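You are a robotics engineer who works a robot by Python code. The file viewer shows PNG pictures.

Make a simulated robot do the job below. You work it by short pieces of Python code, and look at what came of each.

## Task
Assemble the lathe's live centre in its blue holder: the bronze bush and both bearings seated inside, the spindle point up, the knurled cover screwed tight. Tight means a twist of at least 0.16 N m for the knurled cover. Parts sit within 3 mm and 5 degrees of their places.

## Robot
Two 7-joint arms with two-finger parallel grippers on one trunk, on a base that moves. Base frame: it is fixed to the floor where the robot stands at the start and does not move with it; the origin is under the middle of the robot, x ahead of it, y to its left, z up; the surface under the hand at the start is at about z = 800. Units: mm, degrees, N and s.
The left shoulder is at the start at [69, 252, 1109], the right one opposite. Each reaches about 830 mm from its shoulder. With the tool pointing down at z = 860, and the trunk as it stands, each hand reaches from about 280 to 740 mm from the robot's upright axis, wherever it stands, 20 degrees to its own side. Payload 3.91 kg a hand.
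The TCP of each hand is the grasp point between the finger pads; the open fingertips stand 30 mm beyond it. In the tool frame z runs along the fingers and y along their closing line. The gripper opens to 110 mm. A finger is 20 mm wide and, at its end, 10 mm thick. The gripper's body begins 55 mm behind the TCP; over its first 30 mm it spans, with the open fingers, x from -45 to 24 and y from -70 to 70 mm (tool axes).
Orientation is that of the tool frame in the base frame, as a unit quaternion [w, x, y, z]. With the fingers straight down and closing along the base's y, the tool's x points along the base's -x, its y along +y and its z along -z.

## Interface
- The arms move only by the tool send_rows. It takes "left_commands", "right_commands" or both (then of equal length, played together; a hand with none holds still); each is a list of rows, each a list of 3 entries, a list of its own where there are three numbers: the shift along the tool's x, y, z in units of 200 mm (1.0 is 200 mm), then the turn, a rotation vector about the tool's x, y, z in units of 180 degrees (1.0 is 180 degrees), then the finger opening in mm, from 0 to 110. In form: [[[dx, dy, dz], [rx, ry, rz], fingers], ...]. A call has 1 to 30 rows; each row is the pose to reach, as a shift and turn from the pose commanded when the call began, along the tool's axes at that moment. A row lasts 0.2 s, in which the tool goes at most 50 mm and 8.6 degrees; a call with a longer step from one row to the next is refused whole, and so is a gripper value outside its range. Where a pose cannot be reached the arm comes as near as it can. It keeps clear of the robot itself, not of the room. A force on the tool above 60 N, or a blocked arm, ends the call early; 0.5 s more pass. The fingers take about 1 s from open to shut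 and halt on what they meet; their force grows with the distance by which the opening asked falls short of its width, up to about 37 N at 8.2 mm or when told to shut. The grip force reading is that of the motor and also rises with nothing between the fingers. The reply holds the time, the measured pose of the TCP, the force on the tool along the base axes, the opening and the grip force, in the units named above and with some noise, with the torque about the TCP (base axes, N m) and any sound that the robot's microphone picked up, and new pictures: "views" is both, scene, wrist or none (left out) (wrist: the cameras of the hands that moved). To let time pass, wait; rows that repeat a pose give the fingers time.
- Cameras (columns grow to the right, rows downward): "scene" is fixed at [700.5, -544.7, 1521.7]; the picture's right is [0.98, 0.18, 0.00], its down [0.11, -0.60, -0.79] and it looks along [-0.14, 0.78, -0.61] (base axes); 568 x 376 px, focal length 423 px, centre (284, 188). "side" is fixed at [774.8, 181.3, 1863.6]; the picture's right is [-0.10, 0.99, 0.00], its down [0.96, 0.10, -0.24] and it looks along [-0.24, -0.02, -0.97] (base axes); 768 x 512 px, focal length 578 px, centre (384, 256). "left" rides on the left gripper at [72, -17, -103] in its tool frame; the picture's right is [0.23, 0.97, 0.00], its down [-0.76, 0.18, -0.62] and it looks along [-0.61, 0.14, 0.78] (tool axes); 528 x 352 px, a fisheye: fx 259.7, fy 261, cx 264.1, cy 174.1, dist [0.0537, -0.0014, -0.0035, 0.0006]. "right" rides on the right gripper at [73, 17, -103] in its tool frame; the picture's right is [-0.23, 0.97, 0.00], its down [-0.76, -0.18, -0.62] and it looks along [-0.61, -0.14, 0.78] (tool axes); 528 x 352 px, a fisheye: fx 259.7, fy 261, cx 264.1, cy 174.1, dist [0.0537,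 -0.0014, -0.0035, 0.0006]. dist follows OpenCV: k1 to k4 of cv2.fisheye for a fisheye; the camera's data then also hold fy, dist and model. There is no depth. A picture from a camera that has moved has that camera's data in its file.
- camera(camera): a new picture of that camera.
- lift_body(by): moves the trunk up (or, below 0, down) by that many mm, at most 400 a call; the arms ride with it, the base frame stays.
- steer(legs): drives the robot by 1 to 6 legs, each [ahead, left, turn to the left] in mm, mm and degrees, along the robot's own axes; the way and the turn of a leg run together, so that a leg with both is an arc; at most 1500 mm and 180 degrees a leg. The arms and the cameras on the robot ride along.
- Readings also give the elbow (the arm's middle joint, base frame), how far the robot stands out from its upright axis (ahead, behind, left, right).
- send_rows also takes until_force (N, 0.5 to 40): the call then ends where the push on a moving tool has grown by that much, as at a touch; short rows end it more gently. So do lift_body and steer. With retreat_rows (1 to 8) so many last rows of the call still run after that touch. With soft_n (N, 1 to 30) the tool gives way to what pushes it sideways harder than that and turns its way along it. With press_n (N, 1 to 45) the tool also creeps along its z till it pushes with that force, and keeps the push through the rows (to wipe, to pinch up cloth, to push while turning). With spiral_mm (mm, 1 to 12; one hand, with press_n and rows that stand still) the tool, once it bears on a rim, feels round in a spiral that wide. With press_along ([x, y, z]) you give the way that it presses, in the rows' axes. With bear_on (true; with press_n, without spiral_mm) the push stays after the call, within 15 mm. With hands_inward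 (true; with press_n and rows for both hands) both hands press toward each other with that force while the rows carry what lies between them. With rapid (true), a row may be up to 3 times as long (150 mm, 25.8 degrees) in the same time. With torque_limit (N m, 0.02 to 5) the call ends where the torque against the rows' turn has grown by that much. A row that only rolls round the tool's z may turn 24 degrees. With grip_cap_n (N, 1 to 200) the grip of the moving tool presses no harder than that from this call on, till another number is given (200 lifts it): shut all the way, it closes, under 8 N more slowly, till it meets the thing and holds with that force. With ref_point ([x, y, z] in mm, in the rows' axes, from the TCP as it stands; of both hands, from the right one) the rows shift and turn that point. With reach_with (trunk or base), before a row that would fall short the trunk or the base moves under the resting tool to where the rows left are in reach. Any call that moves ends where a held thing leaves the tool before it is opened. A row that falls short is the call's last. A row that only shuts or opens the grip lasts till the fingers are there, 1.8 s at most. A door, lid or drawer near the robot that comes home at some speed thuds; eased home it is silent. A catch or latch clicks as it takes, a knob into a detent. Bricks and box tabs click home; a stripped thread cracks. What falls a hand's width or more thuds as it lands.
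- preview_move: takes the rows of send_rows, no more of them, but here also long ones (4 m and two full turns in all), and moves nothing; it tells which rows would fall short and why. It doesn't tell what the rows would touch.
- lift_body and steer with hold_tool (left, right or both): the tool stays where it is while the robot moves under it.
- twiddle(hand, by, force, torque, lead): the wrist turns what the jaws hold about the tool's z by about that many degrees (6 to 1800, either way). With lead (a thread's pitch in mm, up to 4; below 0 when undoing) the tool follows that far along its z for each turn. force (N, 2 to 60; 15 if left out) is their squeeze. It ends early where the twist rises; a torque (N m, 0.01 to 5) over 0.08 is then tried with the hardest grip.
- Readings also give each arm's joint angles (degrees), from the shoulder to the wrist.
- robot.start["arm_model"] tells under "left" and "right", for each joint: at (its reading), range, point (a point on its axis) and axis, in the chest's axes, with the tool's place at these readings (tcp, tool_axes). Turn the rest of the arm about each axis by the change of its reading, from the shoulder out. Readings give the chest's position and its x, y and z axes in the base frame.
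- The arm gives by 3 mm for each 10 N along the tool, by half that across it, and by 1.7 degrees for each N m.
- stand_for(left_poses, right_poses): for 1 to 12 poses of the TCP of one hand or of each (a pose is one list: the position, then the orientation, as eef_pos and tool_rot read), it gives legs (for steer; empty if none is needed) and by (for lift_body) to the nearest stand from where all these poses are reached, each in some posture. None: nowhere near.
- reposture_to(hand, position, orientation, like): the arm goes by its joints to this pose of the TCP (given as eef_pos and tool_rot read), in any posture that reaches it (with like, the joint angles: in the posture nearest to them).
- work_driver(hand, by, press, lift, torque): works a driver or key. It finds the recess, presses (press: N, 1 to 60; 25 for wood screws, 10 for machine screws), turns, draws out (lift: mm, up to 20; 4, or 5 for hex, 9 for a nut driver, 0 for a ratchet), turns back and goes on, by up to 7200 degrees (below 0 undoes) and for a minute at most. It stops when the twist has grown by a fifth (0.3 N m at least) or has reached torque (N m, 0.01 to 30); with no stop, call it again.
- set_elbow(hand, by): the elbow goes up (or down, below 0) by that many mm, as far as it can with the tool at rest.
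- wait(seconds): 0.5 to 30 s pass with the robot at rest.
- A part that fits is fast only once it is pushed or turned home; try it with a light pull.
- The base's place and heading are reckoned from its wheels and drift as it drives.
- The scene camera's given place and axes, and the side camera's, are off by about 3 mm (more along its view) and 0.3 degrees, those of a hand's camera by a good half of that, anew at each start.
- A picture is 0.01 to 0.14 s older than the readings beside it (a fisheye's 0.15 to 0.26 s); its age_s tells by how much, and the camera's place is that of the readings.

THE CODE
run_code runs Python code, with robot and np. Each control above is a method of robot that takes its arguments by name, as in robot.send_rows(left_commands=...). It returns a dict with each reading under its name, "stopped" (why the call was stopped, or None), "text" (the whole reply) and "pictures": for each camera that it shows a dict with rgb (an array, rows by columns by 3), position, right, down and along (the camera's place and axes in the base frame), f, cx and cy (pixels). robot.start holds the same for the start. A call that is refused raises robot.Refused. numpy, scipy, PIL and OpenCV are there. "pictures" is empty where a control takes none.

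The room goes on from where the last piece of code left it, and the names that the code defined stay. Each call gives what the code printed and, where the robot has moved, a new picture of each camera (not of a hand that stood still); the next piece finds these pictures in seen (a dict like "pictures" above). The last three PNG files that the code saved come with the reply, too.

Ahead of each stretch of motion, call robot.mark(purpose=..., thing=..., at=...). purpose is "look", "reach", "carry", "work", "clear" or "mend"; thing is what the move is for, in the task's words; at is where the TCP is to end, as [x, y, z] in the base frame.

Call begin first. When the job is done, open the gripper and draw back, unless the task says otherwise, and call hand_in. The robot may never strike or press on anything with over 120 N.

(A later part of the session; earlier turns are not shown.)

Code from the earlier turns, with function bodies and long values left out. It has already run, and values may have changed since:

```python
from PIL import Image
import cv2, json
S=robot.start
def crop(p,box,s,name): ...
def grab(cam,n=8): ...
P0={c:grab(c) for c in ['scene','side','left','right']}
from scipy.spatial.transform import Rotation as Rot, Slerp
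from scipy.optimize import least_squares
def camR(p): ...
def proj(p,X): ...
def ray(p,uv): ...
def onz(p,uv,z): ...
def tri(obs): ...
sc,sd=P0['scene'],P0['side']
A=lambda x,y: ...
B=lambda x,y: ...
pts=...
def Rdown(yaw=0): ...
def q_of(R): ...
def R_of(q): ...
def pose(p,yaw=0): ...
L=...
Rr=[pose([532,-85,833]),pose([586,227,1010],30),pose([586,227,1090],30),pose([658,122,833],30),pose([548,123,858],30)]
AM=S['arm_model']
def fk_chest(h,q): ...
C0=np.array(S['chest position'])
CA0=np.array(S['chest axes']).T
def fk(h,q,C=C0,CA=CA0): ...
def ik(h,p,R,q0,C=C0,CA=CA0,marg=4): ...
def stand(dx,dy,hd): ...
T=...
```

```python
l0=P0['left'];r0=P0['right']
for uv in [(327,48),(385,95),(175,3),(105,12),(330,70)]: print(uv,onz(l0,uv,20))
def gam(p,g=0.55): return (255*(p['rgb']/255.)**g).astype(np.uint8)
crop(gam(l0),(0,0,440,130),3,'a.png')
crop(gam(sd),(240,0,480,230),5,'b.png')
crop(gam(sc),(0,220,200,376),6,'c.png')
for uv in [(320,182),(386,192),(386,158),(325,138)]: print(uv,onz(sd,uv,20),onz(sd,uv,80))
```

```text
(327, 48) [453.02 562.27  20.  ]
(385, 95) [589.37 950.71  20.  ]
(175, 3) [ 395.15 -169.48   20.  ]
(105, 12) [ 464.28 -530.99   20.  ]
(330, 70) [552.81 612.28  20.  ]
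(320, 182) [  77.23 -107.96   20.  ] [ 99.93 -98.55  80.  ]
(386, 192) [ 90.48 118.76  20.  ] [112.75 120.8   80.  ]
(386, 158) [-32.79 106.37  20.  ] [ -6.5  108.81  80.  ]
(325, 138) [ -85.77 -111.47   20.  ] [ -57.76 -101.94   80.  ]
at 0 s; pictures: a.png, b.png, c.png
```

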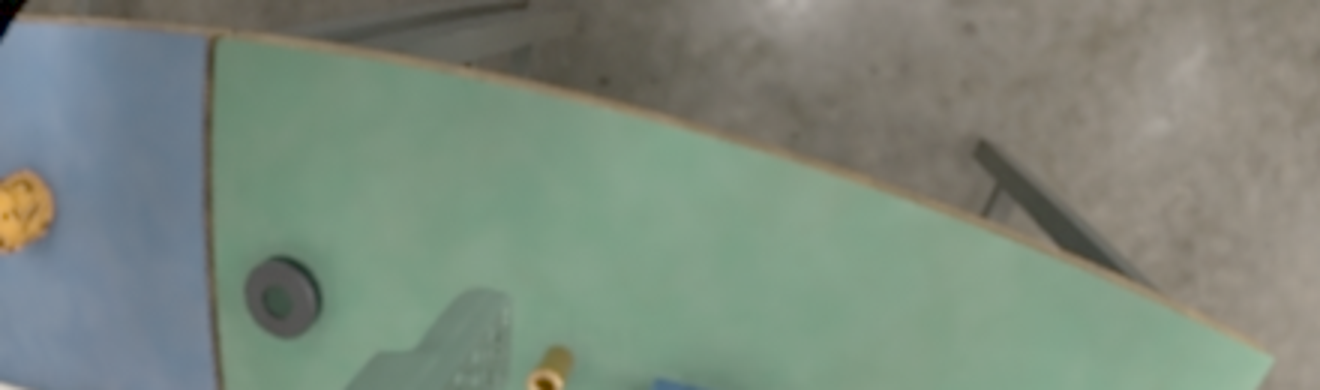

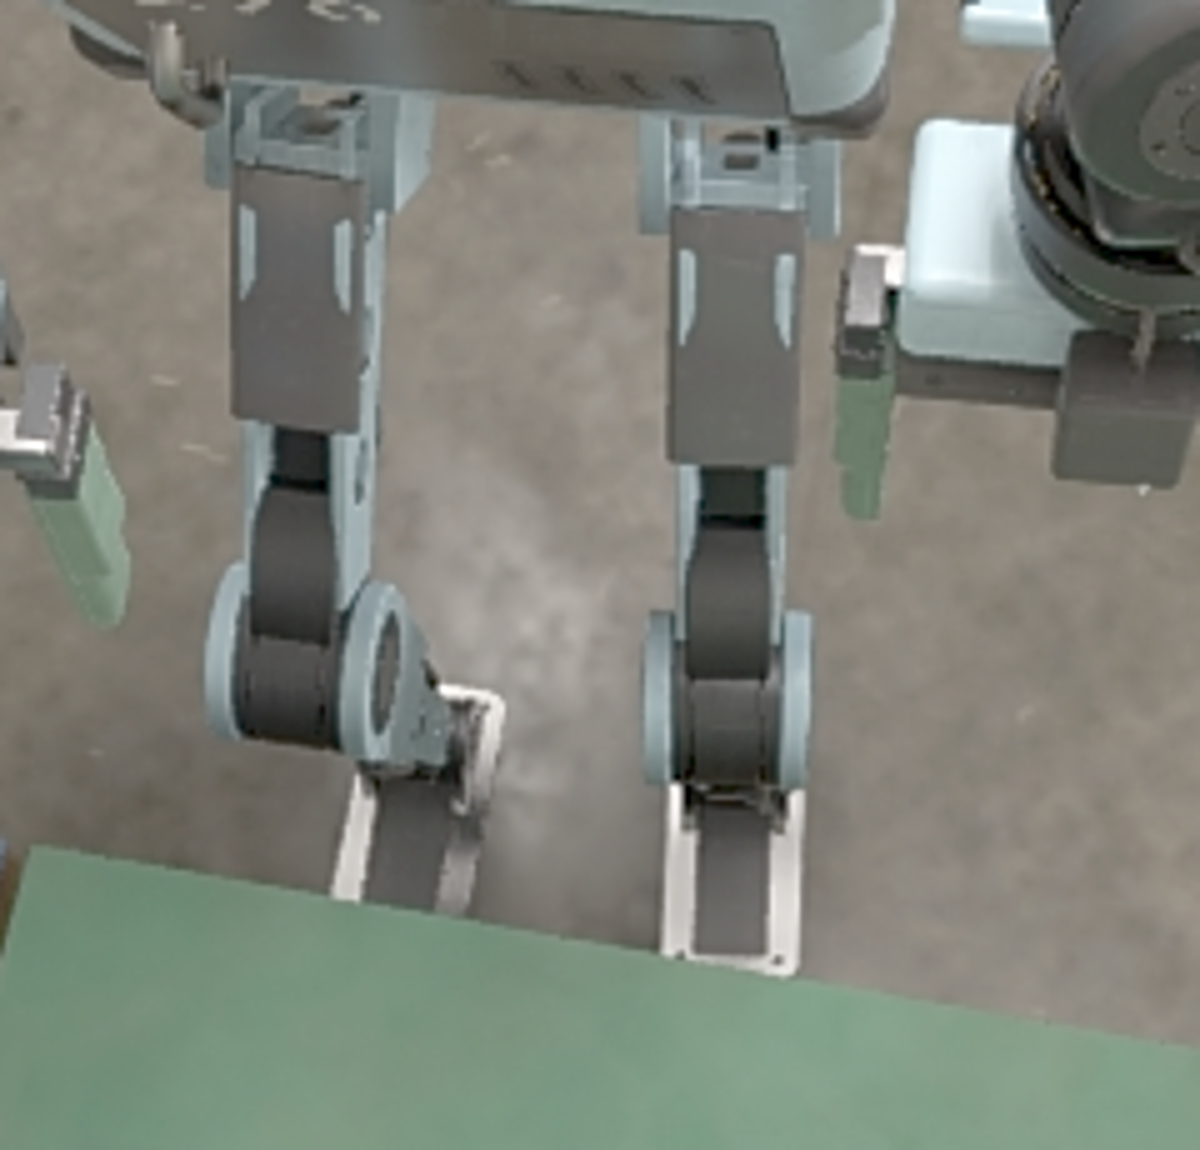

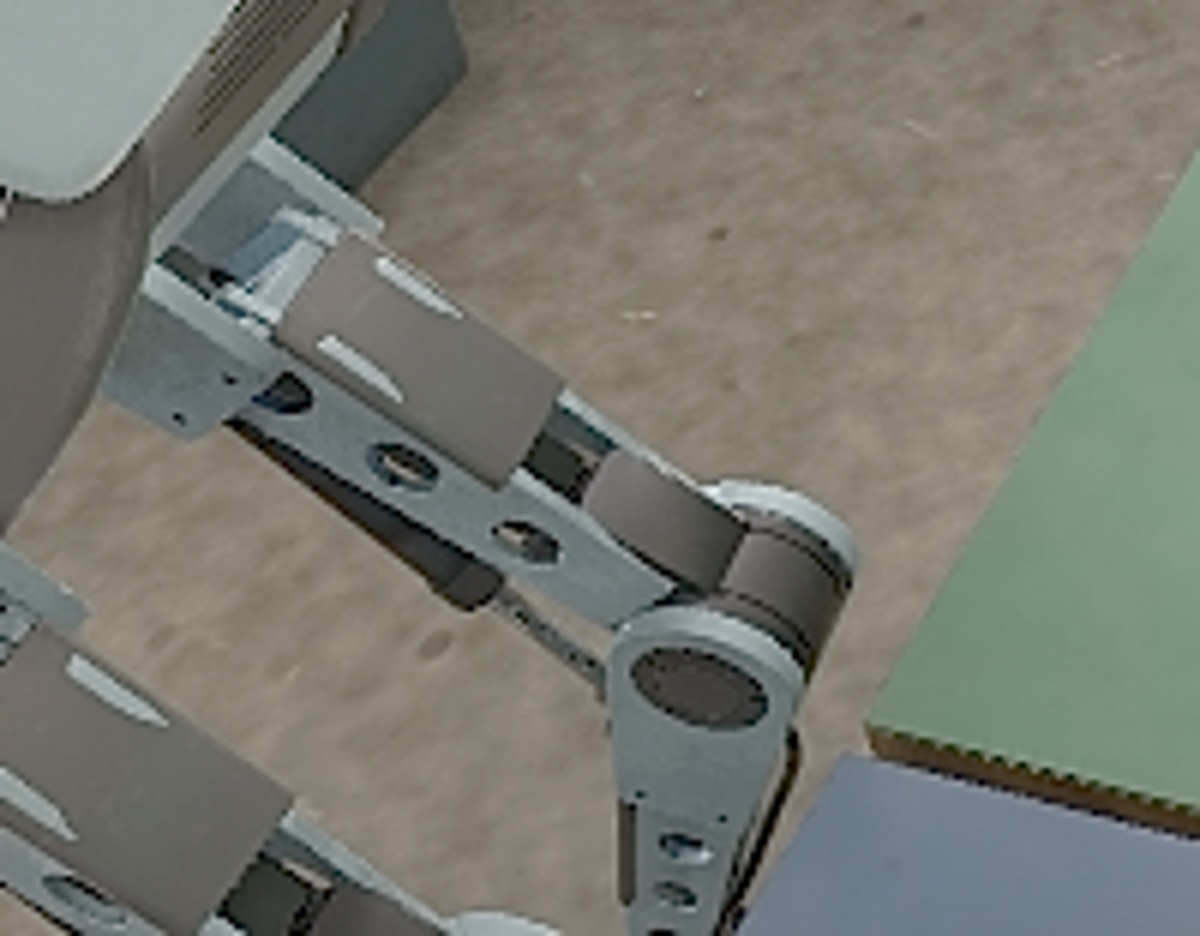

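```python
print('left knee',tri([(sc,(116,335)),(sd,(371,139))]))
robot.mark(purpose='reach',thing='bronze bush',at=[590,70,1191])
r=robot.steer(legs=[[165,150,0]])
print(r['text'])
last=r
```

```text
left knee (array([ 88.28,  76.18, 420.73]), [array([1.03, 0.3 ]), array([-0.04, -1.15])])
time: 2.3
left_eef_pos: [526.3, 385.2, 1165.4]
left_tool_rot: [-0.001, 0.001, 1.0, -0.002]
left_ft_force: [-0.1, 0.6, 0.8]
left_ft_torque: [0.0, 0.02, -0.02]
left_gripper_width: 110.1
left_gripper_force: 0.0
left_joint angles: [143.0, 51.8, -69.9, 117.8, 124.2, -115.2, 76.7]
left_elbow: [441.2, 644.0, 1210.2]
right_eef_pos: [589.4, 67.8, 1190.4]
right_tool_rot: [-0.001, 0.002, 1.0, 0.001]
right_ft_force: [-0.3, -0.5, 0.0]
right_ft_torque: [-0.02, 0.01, -0.01]
right_gripper_width: 110.0
right_gripper_force: 0.1
right_joint angles: [141.2, 21.3, -69.4, 94.3, -65.0, 115.2, -97.4]
right_elbow: [523.5, -199.8, 1238.5]
trunk travel left (down, up): [-373.0, 141.0]
robot x, y, heading: [162.0, 145.5, -0.2]
stands out: [474.0, 300.0, 569.0, 418.0]
chest position: [217.4, 148.4, 1117.9]
chest axes: [[0.8734, -0.0023, -0.487], [0.0024, 1.0, -0.0003], [0.487, -0.0009, 0.8734]]
at 2 s; pictures: scene, right, left, side
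```

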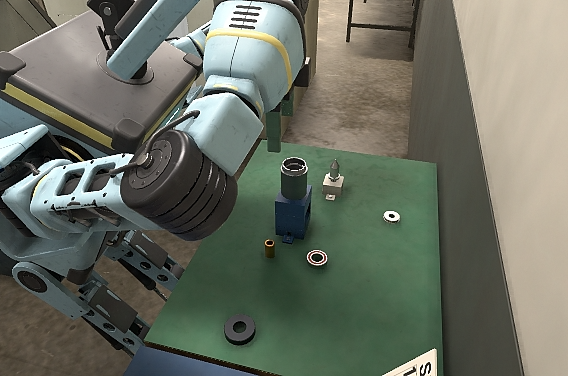

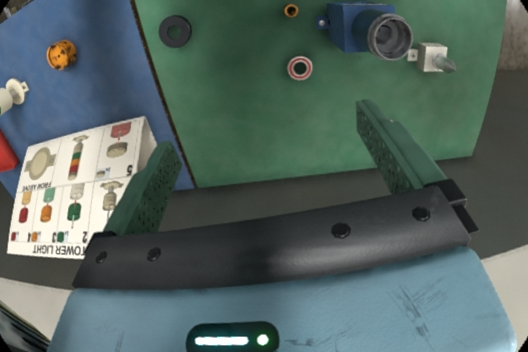

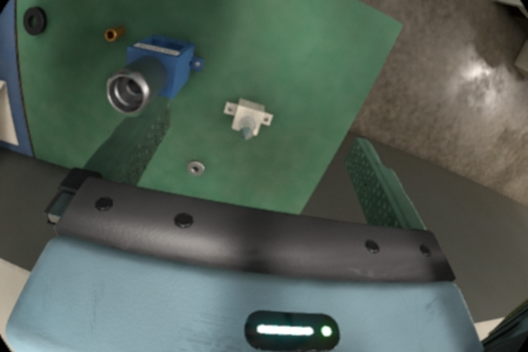

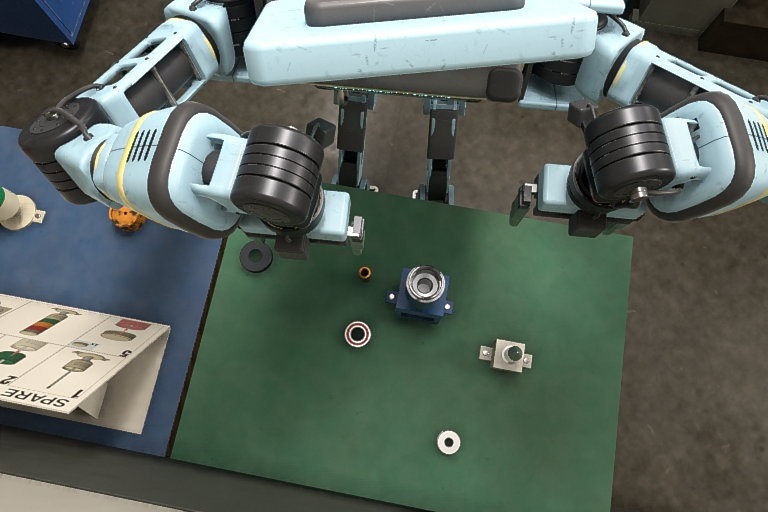

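```python
P1={c:grab(c) for c in ['scene','side','left','right']}
for c in P1: print(c,P1[c]['std'],P1[c]['position'],P1[c]['along'])
r=robot.camera(camera='left'); print({k:v for k,v in r.items() if k!='pictures'})
for i in range(4):
    p=robot.camera(camera='left')['pictures']['left']; print(p['position'],p['along'],p['rgb'].mean(),p['age_s'])
crop(P1['left'],(90,15,220,125),9,'a.png')
crop(P1['right'],(275,0,465,95),7,'b.png')
crop(P1['side'],(400,258,452,310),20,'c.png')
```

```text
scene 0.71859616 [ 700.5 -544.7 1521.7] [-0.14  0.78 -0.61]
side 0.69153357 [ 774.8  181.3 1863.6] [-0.24 -0.02 -0.97]
left 2.363201 [ 454.3  369.  1270.7] [ 0.61  0.14 -0.78]
right 2.7005403 [ 517.8   84.9 1293.4] [ 0.61 -0.15 -0.78]
{'stopped': None, 'text': 'taken', 'taken': ''}
[ 454.3  369.  1270.7] [ 0.61  0.14 -0.78] 82.56981569960973 0.203
[ 454.3  369.  1270.7] [ 0.61  0.14 -0.78] 80.6896970414371 0.203
[ 454.3  369.  1270.7] [ 0.61  0.14 -0.78] 92.65359382174013 0.203
[ 454.3  369.  1270.7] [ 0.61  0.14 -0.78] 87.34379125057391 0.203
at 2 s; pictures: a.png, b.png, c.png
```

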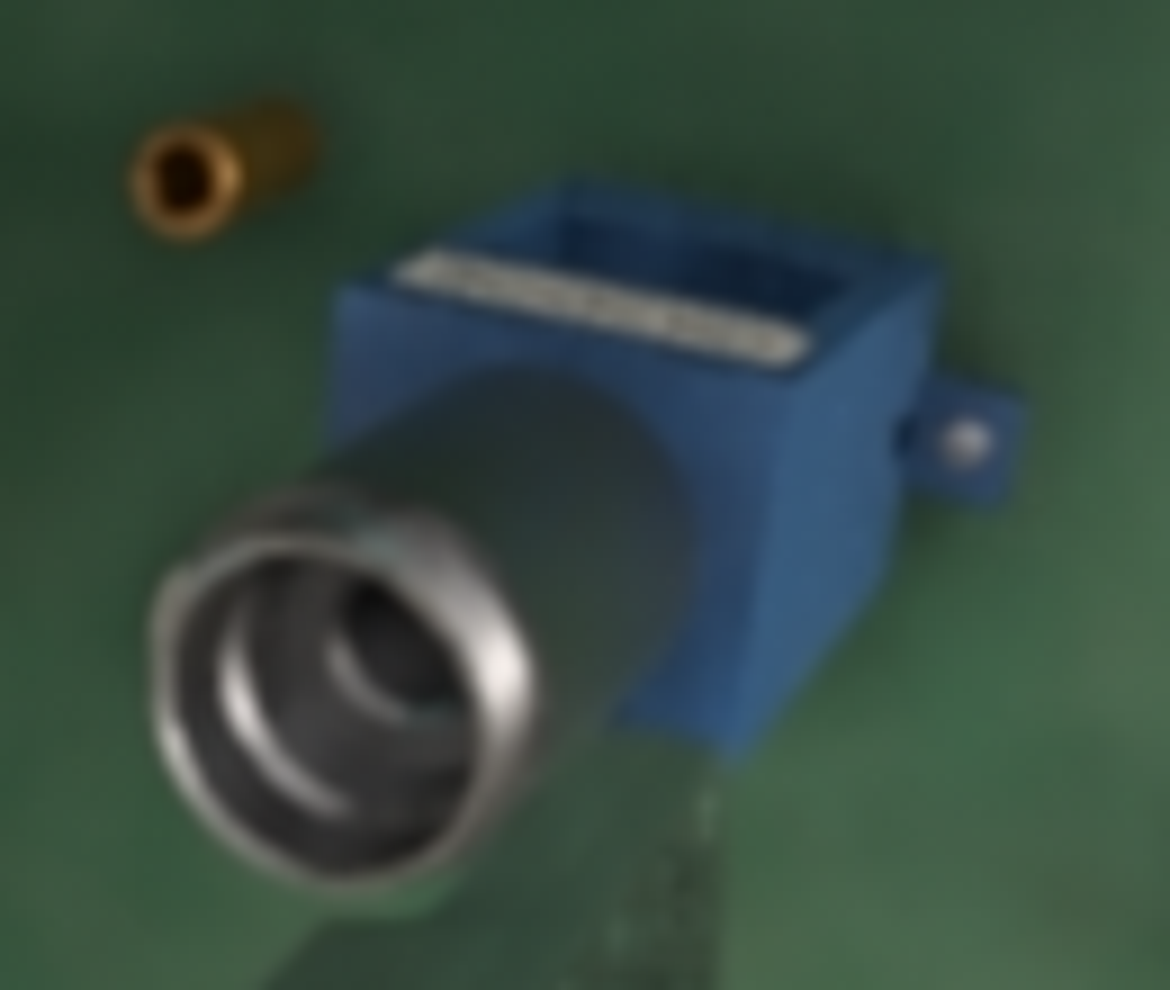

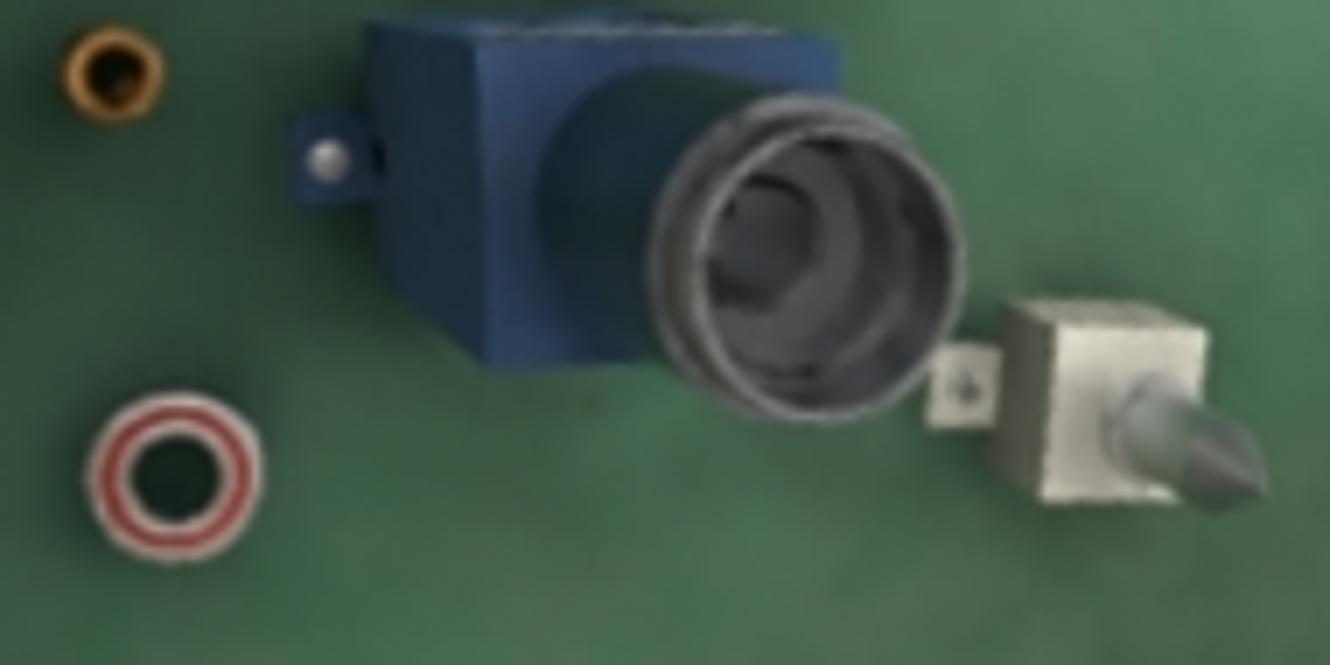

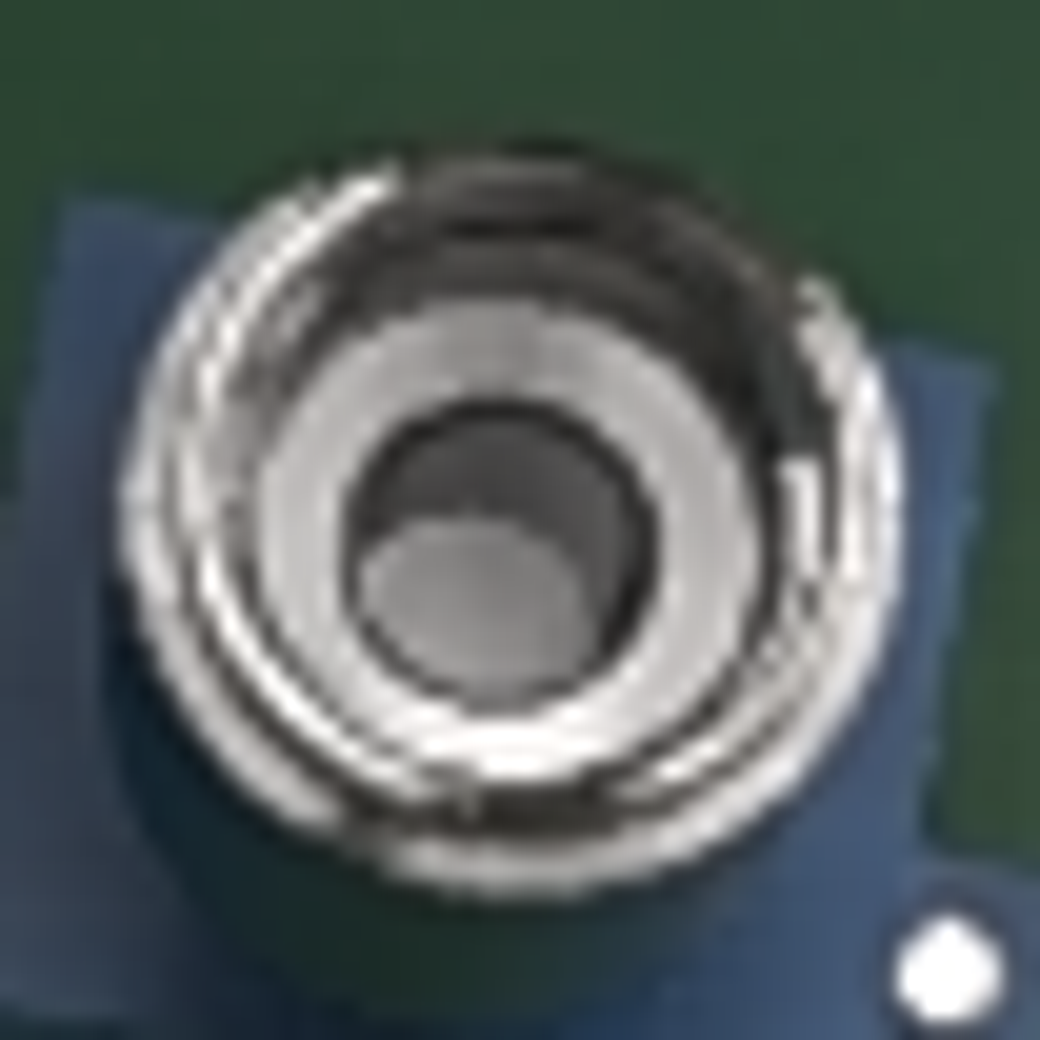

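```python
def Z(x0,y0,s): return lambda x,y:np.array([x0+x/s,y0+y/s])
L0=Z(150,100,6);R0=Z(350,60,7);L1=Z(90,15,9);R1=Z(275,0,7);SC=Z(255,150,9);SD=Z(380,255,12);F2=Z(0,0,2);SC2=Z(310,150,12)
l1,r1=P1['left'],P1['right']
views={'sc':(sc,'scene',0),'sd':(sd,'side',0),'l0':(l0,'left',0),'r0':(r0,'right',0),'l1':(l1,'left',1),'r1':(r1,'right',1)}
OBS={
'cover':{'sc':A(149,938),'sd':B(124,123),'r0':F2(546,183),'l0':F2(186,199),'r1':(175,31)},
'bush':{'sc':A(298,514),'sd':B(559,190),'l0':L0(191,170),'r0':R0(217,184),'l1':L1(186,181),'r1':R1(114,73)},
'red':{'sc':A(536,588),'sd':B(531,436),'l0':L0(189,390),'r1':R1(175,479)},
'white':{'sc':A(909,379),'sd':B(895,869),'l1':(196.3,169.3)},
'hous':{'sc':SC(353,126),'sd':SD(548,328),'r0':R0(835,524),'l1':L1(328,712),'r1':R1(826,275)},
'tip':{'sc':SC(724,80),'sd':B(1171,509),'r0':R0(1026,540),'r1':R1(1268,497)},
's1':{'sc':SC(298,795),'sd':SD(139,497),'l0':L0(354,235),'r0':R0(338,225),'r1':R1(327,160)},
's2':{'sd':SD(808,620),'l0':L0(643,312),'l1':L1(965,441)},
's3':{'sc':SC(680,417),'sd':B(1042,511),'l0':L0(783,503),'r1':R1(964,386)},
'b1':{'sc':SC(181,458),'sd':SD(281,154),'r0':R0(556,240),'l1':L1(337,291),'r1':R1(474,43)},
'b2':{'sc':SC(449,503),'sd':SD(194,634),'r0':R0(518,488),'r1':R1(486,368),'l0':L0(320,503)},
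'b3':{'sd':SD(836,253),'r0':R0(804,240),'l1':L1(790,380),'r1':R1(838,40),'l0':L0(629,389)},
'b4':{'sc':SC(512,320),'sd':SD(757,733),'l1':L1(741,762)},
}
def corr(p,d,od=None):
    q=dict(p); R=camR(p); pos=p['position']+R.T@d[:3]
    R=Rot.from_rotvec(np.radians(d[3:6])).as_matrix()@R
    if od is not None:
        Rz=Rot.from_euler('z',od[2],degrees=True).as_matrix(); c=np.array([165,150,0.])
        pos=Rz@(pos-c)+c+np.array([od[0],od[1],0]); R=R@Rz.T
    q['position']=pos;q['right'],q['down'],q['along']=R
    return q
cams=['scene','side','left','right']
names=list(OBS)
X0=np.array([tri([(views[v][0],np.array(uv)) for v,uv in OBS[n].items()])[0] for n in names])
def unpack(x):
    D={c:x[6*i:6*i+6] for i,c in enumerate(cams)};od=x[24:27];X=x[27:].reshape(-1,3)
    V={k:corr(p,D[c],od if e==0 else None) for k,(p,c,e) in views.items()}
    return D,od,X,V
def res(x):
    D,od,X,V=unpack(x);o=[]
    for i,n in enumerate(names):
        for v,uv in OBS[n].items(): o+=list((proj(V[v],X[i])[0]-uv)/0.3)
    for c in cams:
        s=1 if c in('scene','side') else .55
        o+=list(D[c][:3]/(2.5*s))+list(D[c][3:]/(.3*s))
    o+=list(od/[3,3,.3])
    return np.array(o)
s=least_squares(res,np.r_[np.zeros(27),X0.ravel()])
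D,od,X,V=unpack(s.x);print(D,od,np.sqrt(np.mean(s.fun**2)))
PT=dict(zip(names,X))
for n in names: print(n,PT[n],{v:(proj(V[v],PT[n])[0]-uv).round(1).tolist() for v,uv in OBS[n].items()})
```

```text
{'scene': array([ 0.38,  0.52, -1.06,  0.33, -0.21, -0.42]), 'side': array([ 0.66,  0.02, -0.23, -0.15,  0.26, -0.05]), 'left': array([-0.51,  0.42,  0.41, -0.42, -0.2 , -0.01]), 'right': array([ 0.23, -0.81, -0.61,  0.02,  0.29,  0.27])} [ 2.95  1.72 -0.19] 0.897084926666299
cover [533.69 -89.46 808.3 ] {'sc': [-0.2, 0.0], 'sd': [0.2, -0.1], 'r0': [0.1, 0.1], 'l0': [0.4, -0.0], 'r1': [-0.4, 0.3]}
bush [551.91 119.41 833.99] {'sc': [0.2, -0.0], 'sd': [0.0, 0.0], 'l0': [0.3, -0.3], 'r0': [0.0, -0.1], 'l1': [-0.4, -0.0], 'r1': [0.1, 0.2]}
red [661.73 116.65 808.43] {'sc': [0.2, -0.2], 'sd': [-0.3, 0.0], 'l0': [0.1, -0.2], 'r1': [0.1, -0.0]}
white [833.43 296.98 800.95] {'sc': [0.1, 0.1], 'sd': [0.5, 0.0], 'l1': [-0.5, -0.2]}
hous [591.02 225.08 982.76] {'sc': [0.4, 0.2], 'sd': [0.5, 0.1], 'r0': [-0.2, -0.4], 'l1': [-0.5, 0.2], 'r1': [0.1, -0.3]}
tip [675.99 388.8  898.19] {'sc': [0.1, -0.2], 'sd': [-0.2, 0.1], 'r0': [-0.5, -0.0], 'r1': [0.4, -0.2]}
s1 [585.5  171.54 802.33] {'sc': [-0.0, 0.1], 'sd': [-0.2, -0.0], 'l0': [0.1, -0.1], 'r0': [-0.0, 0.3], 'r1': [0.2, -0.2]}
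s2 [594.14 277.08 801.71] {'sd': [0.3, -0.2], 'l0': [-0.0, -0.5], 'l1': [-0.2, 0.5]}
s3 [672.03 351.3  799.48] {'sc': [-0.1, 0.2], 'sd': [-0.4, 0.0], 'l0': [0.3, -0.0], 'r1': [0.3, 0.1]}
b1 [552.28 187.85 901.28] {'sc': [-0.1, 0.0], 'sd': [-0.3, 0.1], 'r0': [0.1, 0.9], 'l1': [0.4, -0.5], 'r1': [-0.0, -0.2]}
b2 [621.9  181.8  902.15] {'sc': [-0.1, -0.3], 'sd': [-0.3, -0.2], 'r0': [-0.5, -0.0], 'r1': [0.4, 0.3], 'l0': [0.3, -0.2]}
b3 [558.89 267.54 901.75] {'sd': [-0.2, -0.1], 'r0': [-0.3, -0.3], 'l1': [0.2, 0.5], 'r1': [-0.1, -0.6], 'l0': [0.1, 0.5]}
b4 [627.91 262.55 898.12] {'sc': [-0.3, 0.2], 'sd': [0.3, 0.1], 'l1': [-0.2, 0.1]}
at 2 s; pictures: none, as the robot has not moved
```

```python
def circ(c,r,n=72,a0=0,a1=360,R=None):
    a=np.radians(np.linspace(a0,a1,n,endpoint=(a1-a0)<360)); v=np.c_[r*np.cos(a),r*np.sin(a),0*a]
    if R is not None: v=R.apply(v)
    return np.array(c)+v
COL=[(255,0,0),(0,255,0),(0,160,255),(255,255,0),(255,0,255),(0,255,255),(255,128,0),(255,255,255)]
def over(p,sets,box=None,s=None,name=None,g=1.0,W=700,pad=8):
    uv=[proj(p,X) for X in sets]
    if box is None:
        a=np.vstack(uv);c=(a.min(0)+a.max(0))/2;h=int((a.max(0)-a.min(0)).max()/2+pad)
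        box=(int(c[0])-h,int(c[1])-h,int(c[0])+h,int(c[1])+h)
    if s is None: s=W/(box[2]-box[0])
    im=Image.fromarray(gam(p,g)).crop(box); im=np.array(im.resize((round(im.width*s),round(im.height*s)),Image.BICUBIC))
    for i,u in enumerate(uv):
        for x,y in u: cv2.circle(im,(int((x-box[0])*s),int((y-box[1])*s)),1,COL[i%8],-1)
    if name: Image.fromarray(im).save(name)
    return im
def tile(ims,name,nc=2):
    H=max(i.shape[0] for i in ims);W=max(i.shape[1] for i in ims);nr=-(-len(ims)//nc)
    o=np.zeros((H*nr,W*nc,3),np.uint8)
    for k,i in enumerate(ims): o[k//nc*H:k//nc*H+i.shape[0],k%nc*W:k%nc*W+i.shape[1]]=i
    Image.fromarray(o).save(name)
H=PT['hous']
ez=np.array([0,0,1.])
def hmodel(H,d1=13,d2=32,d3=66):
    return [circ(H,26.5),circ(H,24),circ(H-d1*ez,24),circ(H-d1*ez,20.5),circ(H-d2*ez,20.5),circ(H-d2*ez,12.5),circ(H-d3*ez,11.5),circ(H-11*ez,30)]
tile([over(V[k],hmodel(H),pad=3,g=.8) for k in ['sd','sc','r1','l1']],'a.png')
Bu=PT['bush']
tile([over(V[k],[circ(Bu,11),circ(Bu,7),circ(Bu-36*ez,11)],pad=5,g=.8,W=500) for k in ['sd','sc','r0','l1','r1','l0']],'b.png',3)
```

```text
at 2 s; pictures: a.png, b.png
```

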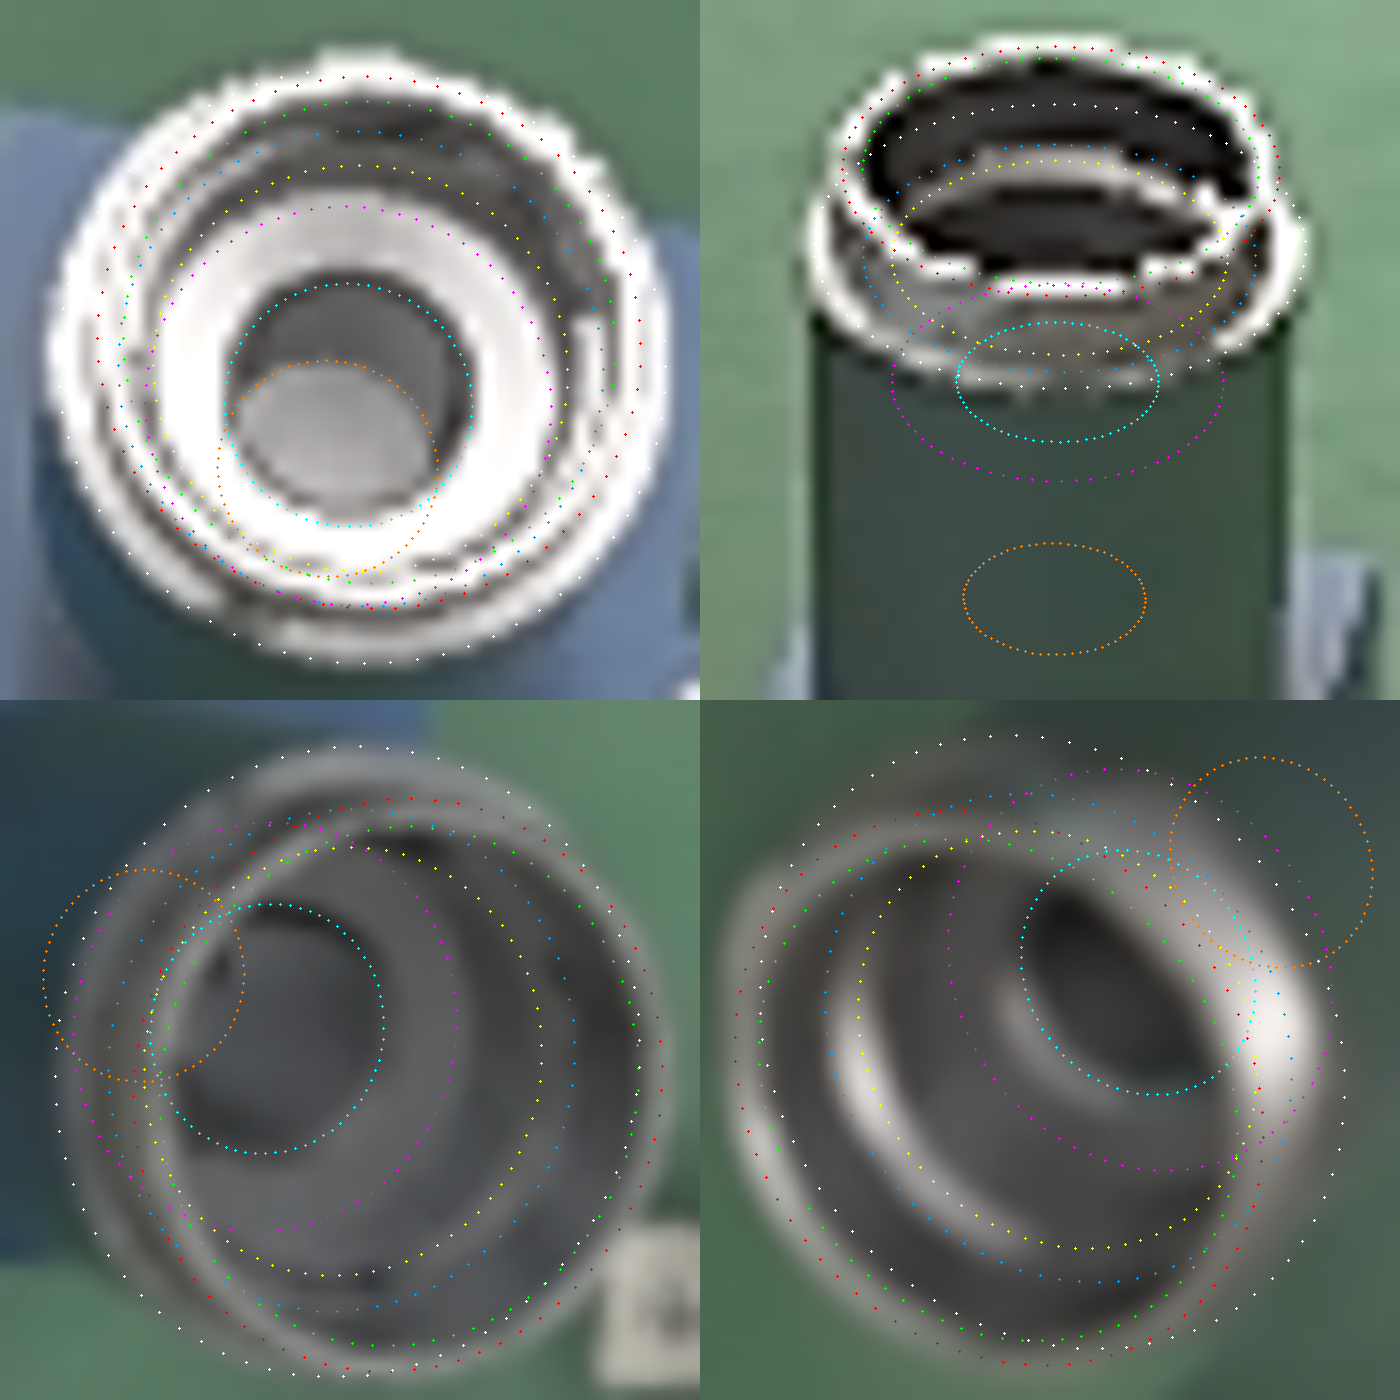

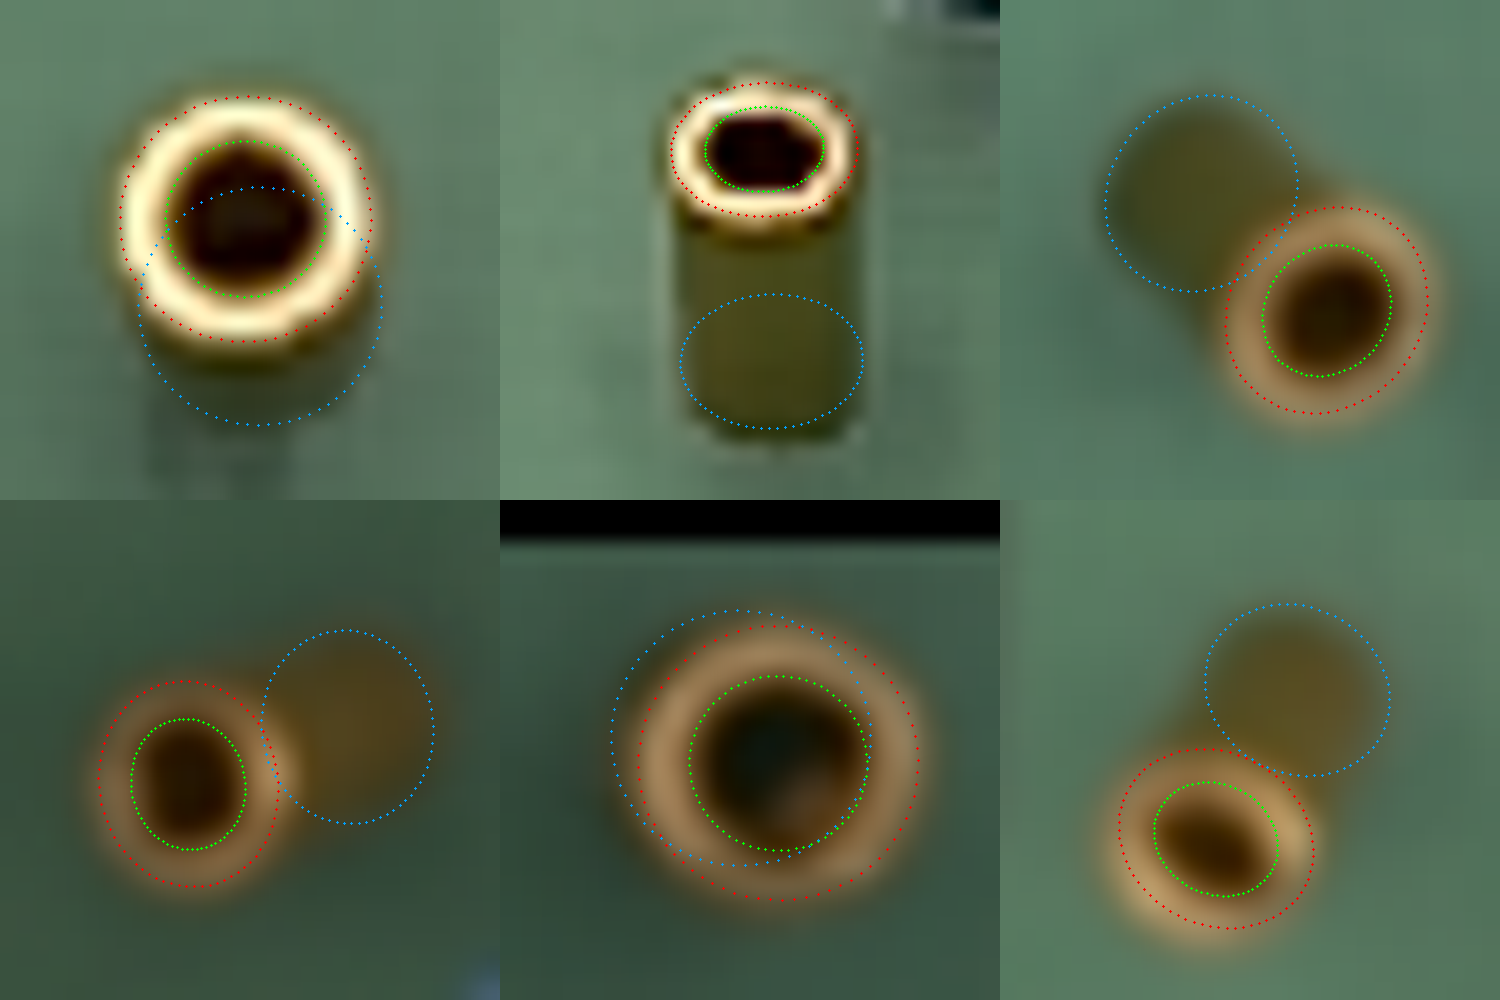

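```python
def tcp(r,h): return np.array(r[h+'_eef_pos'],float),R_of(r[h+'_tool_rot'])
def seg(a,b,n=12): return np.linspace(a,b,n)
def finger(w,sg,z0=0):
    y0=sg*w/2;y1=sg*(w/2+10);c=[(-10,y0),(10,y0),(10,y1),(-10,y1)];o=[]
    for i in range(4):
        o.append(seg([*c[i],30],[*c[(i+1)%4],30],11));o.append(seg([*c[i],30],[*c[i],z0],7))
    return np.vstack(o)
ims=[]
for h,k in [('right','r0'),('left','l0')]:
    p,R=tcp(S,h)
    for sg in(-1,1): ims.append(over(P0[h],[p+R.apply(finger(110,sg))],pad=22,g=.6,W=600))
tile(ims,'a.png')
crop(gam(sc,.7),(100,50,220,210),8,'b.png')
crop(gam(sd,.7),(135,65,280,130),9,'c.png')
for h in ['left','right']:
  for rr,P in[(S,P0),(last,P1)]:
    p,R=tcp(rr,h); print(h,R.inv().apply(P[h]['position']-p),(Rot.from_matrix(R.inv().apply(camR(P[h])).T)).as_euler('xyz',degrees=True))
```

```text
left [  72.    -17.91 -104.66] [-38.58   0.    76.83]
left [  72.18  -16.76 -105.09] [-38.57   0.16  76.76]
right [  74.     17.61 -104.06] [-38.54  -0.04 103.26]
right [  71.87   17.02 -102.82] [-38.66  -0.1  103.27]
at 2 s; pictures: a.png, b.png, c.png
```

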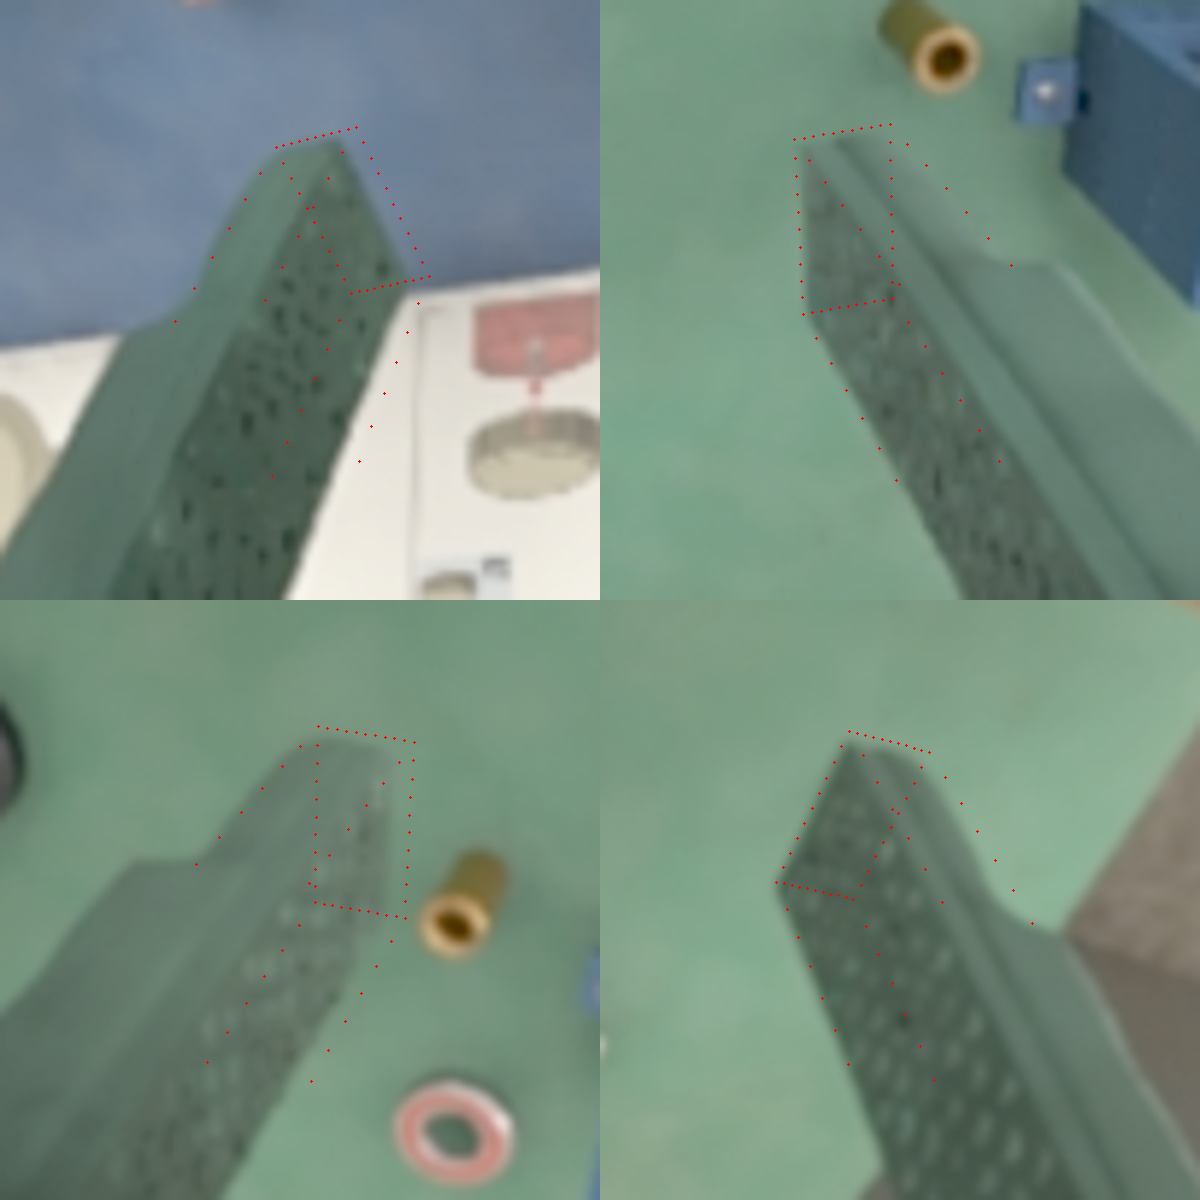

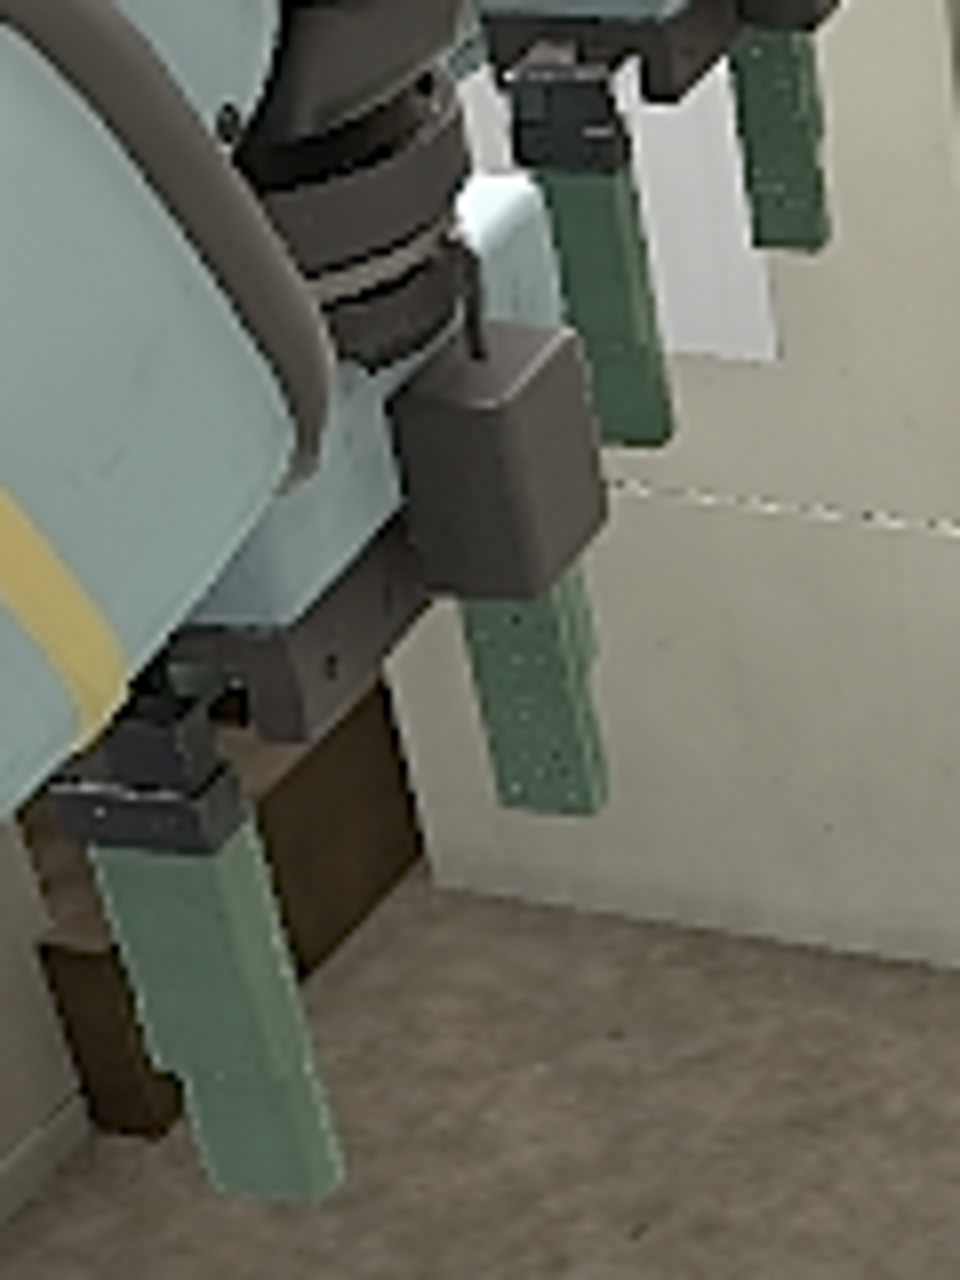

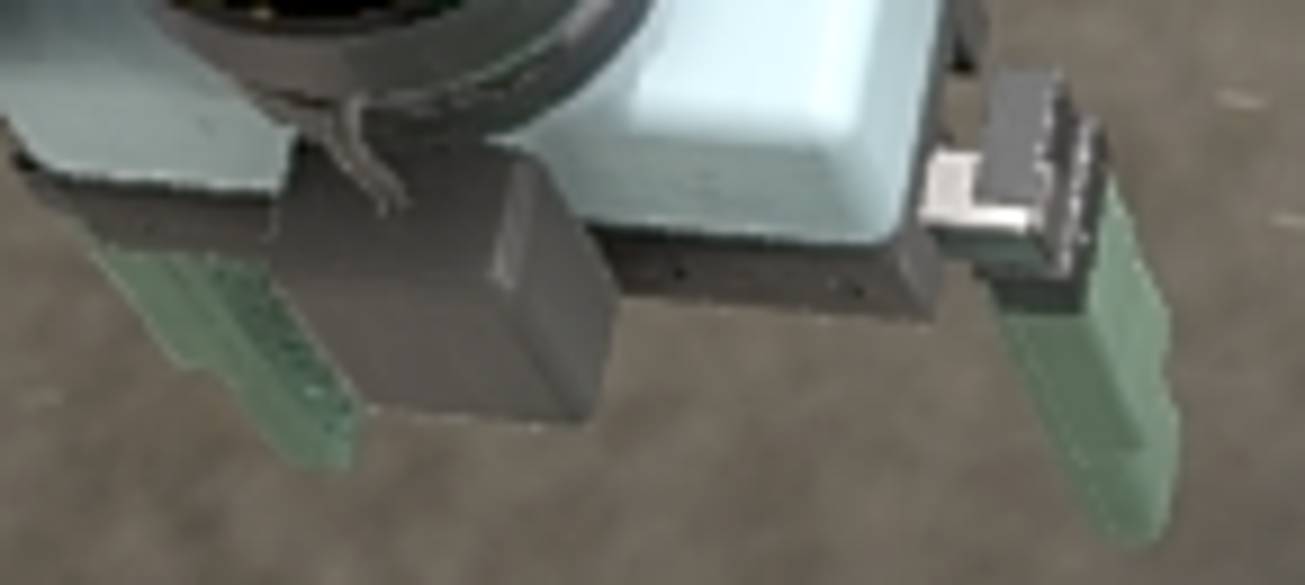

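```python
from scipy.interpolate import PchipInterpolator
cmd={'left':[np.array([526.3,385.7,1166.0]),Rdown(-0.1),110.],'right':[np.array([590.2,67.8,1191.0]),Rdown(-0.1),110.]}
LOG=[]
def mkrows(h,poses):
    p0,R0,_=cmd[h]
    return [[(R0.inv().apply(np.array(p)-p0)/200).tolist(),((R0.inv()*R).as_rotvec(degrees=True)/180).tolist(),float(np.clip(g,0,110))] for p,R,g in poses]
def plan(h,wps,v=40,w=7.5,n=None,ease=True):
    P=[cmd[h][0]]+[np.array(x[0],float) for x in wps];Rs=[cmd[h][1]]+[x[1] for x in wps];G=[cmd[h][2]]+[x[2] for x in wps]
    d=[max(np.linalg.norm(P[i+1]-P[i])/v,np.degrees((Rs[i].inv()*Rs[i+1]).magnitude())/w,1e-3) for i in range(len(wps))]
    t=np.r_[0,np.cumsum(d)]
    rv=[(Rs[0].inv()*R).as_rotvec() for R in Rs]
    f=PchipInterpolator(t,np.c_[P,rv,G])
    N=n or int(np.ceil(t[-1]+(1.2 if ease else 0)))
    while True:
        wt=np.ones(N)
        if ease and N>=3: wt[0]=.55;wt[-1]=.4
        if ease and N>=5: wt[-2]=.85
        a=f(np.cumsum(wt)/wt.sum()*t[-1]); b=np.vstack([f(0),a])
        if np.linalg.norm(np.diff(b[:,:3],axis=0),axis=1).max()<49.5 and np.degrees(np.linalg.norm(np.diff(b[:,3:6],axis=0),axis=1).max())<8.5: break
        N+=1
    return [(x[:3],Rs[0]*Rot.from_rotvec(x[3:6]),x[6]) for x in a]
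def brief(r,hs):
    print('t',r.get('time'),'stopped:',r['stopped'])
    for h in hs:
        p,R=tcp(r,h); print(' ',h,p,'rpy',(R*Rdown(0).inv()).as_euler('xyz',degrees=True),'F',r[h+'_ft_force'],'T',r[h+'_ft_torque'],'w',r[h+'_gripper_width'],'gf',r[h+'_gripper_force'],'q',r[h+'_joint angles'])
    for l in r['text'].split('\n'):
        if not l.startswith(('time','left_','right_','trunk travel','robot x','stands out','chest axes')) or 'mean' in l: print('  |',l)
def send(paths,**kw):
    global last
    r=robot.send_rows(**{h+'_commands':mkrows(h,ps) for h,ps in paths.items()},**kw)
    for h,ps in paths.items():
        if r['stopped'] or kw.get('press_n') or kw.get('soft_n'):
            p,R=tcp(r,h); cmd[h]=[p,R,ps[-1][2]]
        else: cmd[h]=[np.array(ps[-1][0],float),ps[-1][1],ps[-1][2]]
    last=r; LOG.append(r); brief(r,paths); return r
def prev(paths): print(robot.preview_move(**{h+'_commands':mkrows(h,ps) for h,ps in paths.items()})['text'])
SHOT={}
def shot(name,h,n=6):
    q=grab(h,n); q['cam']=h
    if h in cmd:
        q['tcp']=tcp(last,h); q['cmd']=tuple(cmd[h]); q['w']=last[h+'_gripper_width']
        print(name,'cam-tcp',q['tcp'][1].inv().apply(q['position']-q['tcp'][0]),'cam-cmd',cmd[h][1].inv().apply(q['position']-cmd[h][0]),Rot.from_matrix(cmd[h][1].inv().apply(camR(q)).T).as_euler('xyz',degrees=True))
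    SHOT[name]=q; return q
pa=plan('right',[([555,115,1040],Rdown(48),55)])
prev({'right':pa+[(np.array([552,119.4,857]),Rdown(48),40)]})
robot.mark(purpose='reach',thing='bronze bush',at=[552,119,857])
r=send({'right':pa})
shot('r2','right');shot('l2','left')
r=send({'right':plan('right',[([552,119.4,885],Rdown(48),40)])})
shot('r3','right');shot('l3','left')
crop(SHOT['r2'],(130,0,430,230),4,'a.png');crop(SHOT['r3'],(130,0,430,230),4,'b.png')
```

```text
every row is in reach
t 4.2 stopped: None
  right [ 554.8  115.9 1039.9] rpy [ 0.    0.   48.05] F [-0.9, 0.0, 0.9] T [-0.01, -0.02, 0.03] w 55.0 gf 0.0 q [132.1, 20.0, -82.3, 112.3, -73.8, 96.3, -134.0]
  | right joints allow a turn about the tool's z of: [320.0, -40.0]
  | chest position: [216.7, 148.1, 1119.6]
r2 cam-tcp [  73.49   17.44 -104.2 ] cam-cmd [  72.97   18.13 -104.1 ] [-38.5    0.05 103.23]
l2 cam-tcp [  72.07  -16.67 -105.23] cam-cmd [  72.17  -16.93 -104.7 ] [-38.42  -0.03  76.79]
t 5.9 stopped: None
  right [550.4 117.8 885. ] rpy [ 0.09  0.21 48.05] F [-0.5, 0.3, 0.3] T [0.0, 0.03, 0.04] w 39.7 gf 0.1 q [118.3, 19.6, -95.4, 116.3, -93.0, 85.3, -131.3]
  | right joints allow a turn about the tool's z of: [310.0, -40.0]
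  | chest position: [216.8, 147.5, 1118.1]
r3 cam-tcp [  71.08   17.96 -101.91] cam-cmd [  72.99   17.85 -102.2 ] [-38.33   0.07 103.15]
l3 cam-tcp [  72.07  -16.66 -105.13] cam-cmd [  72.27  -17.03 -104.9 ] [-38.44  -0.03  76.79]
at 6 s; pictures: scene, right, side, a.png, b.png
```

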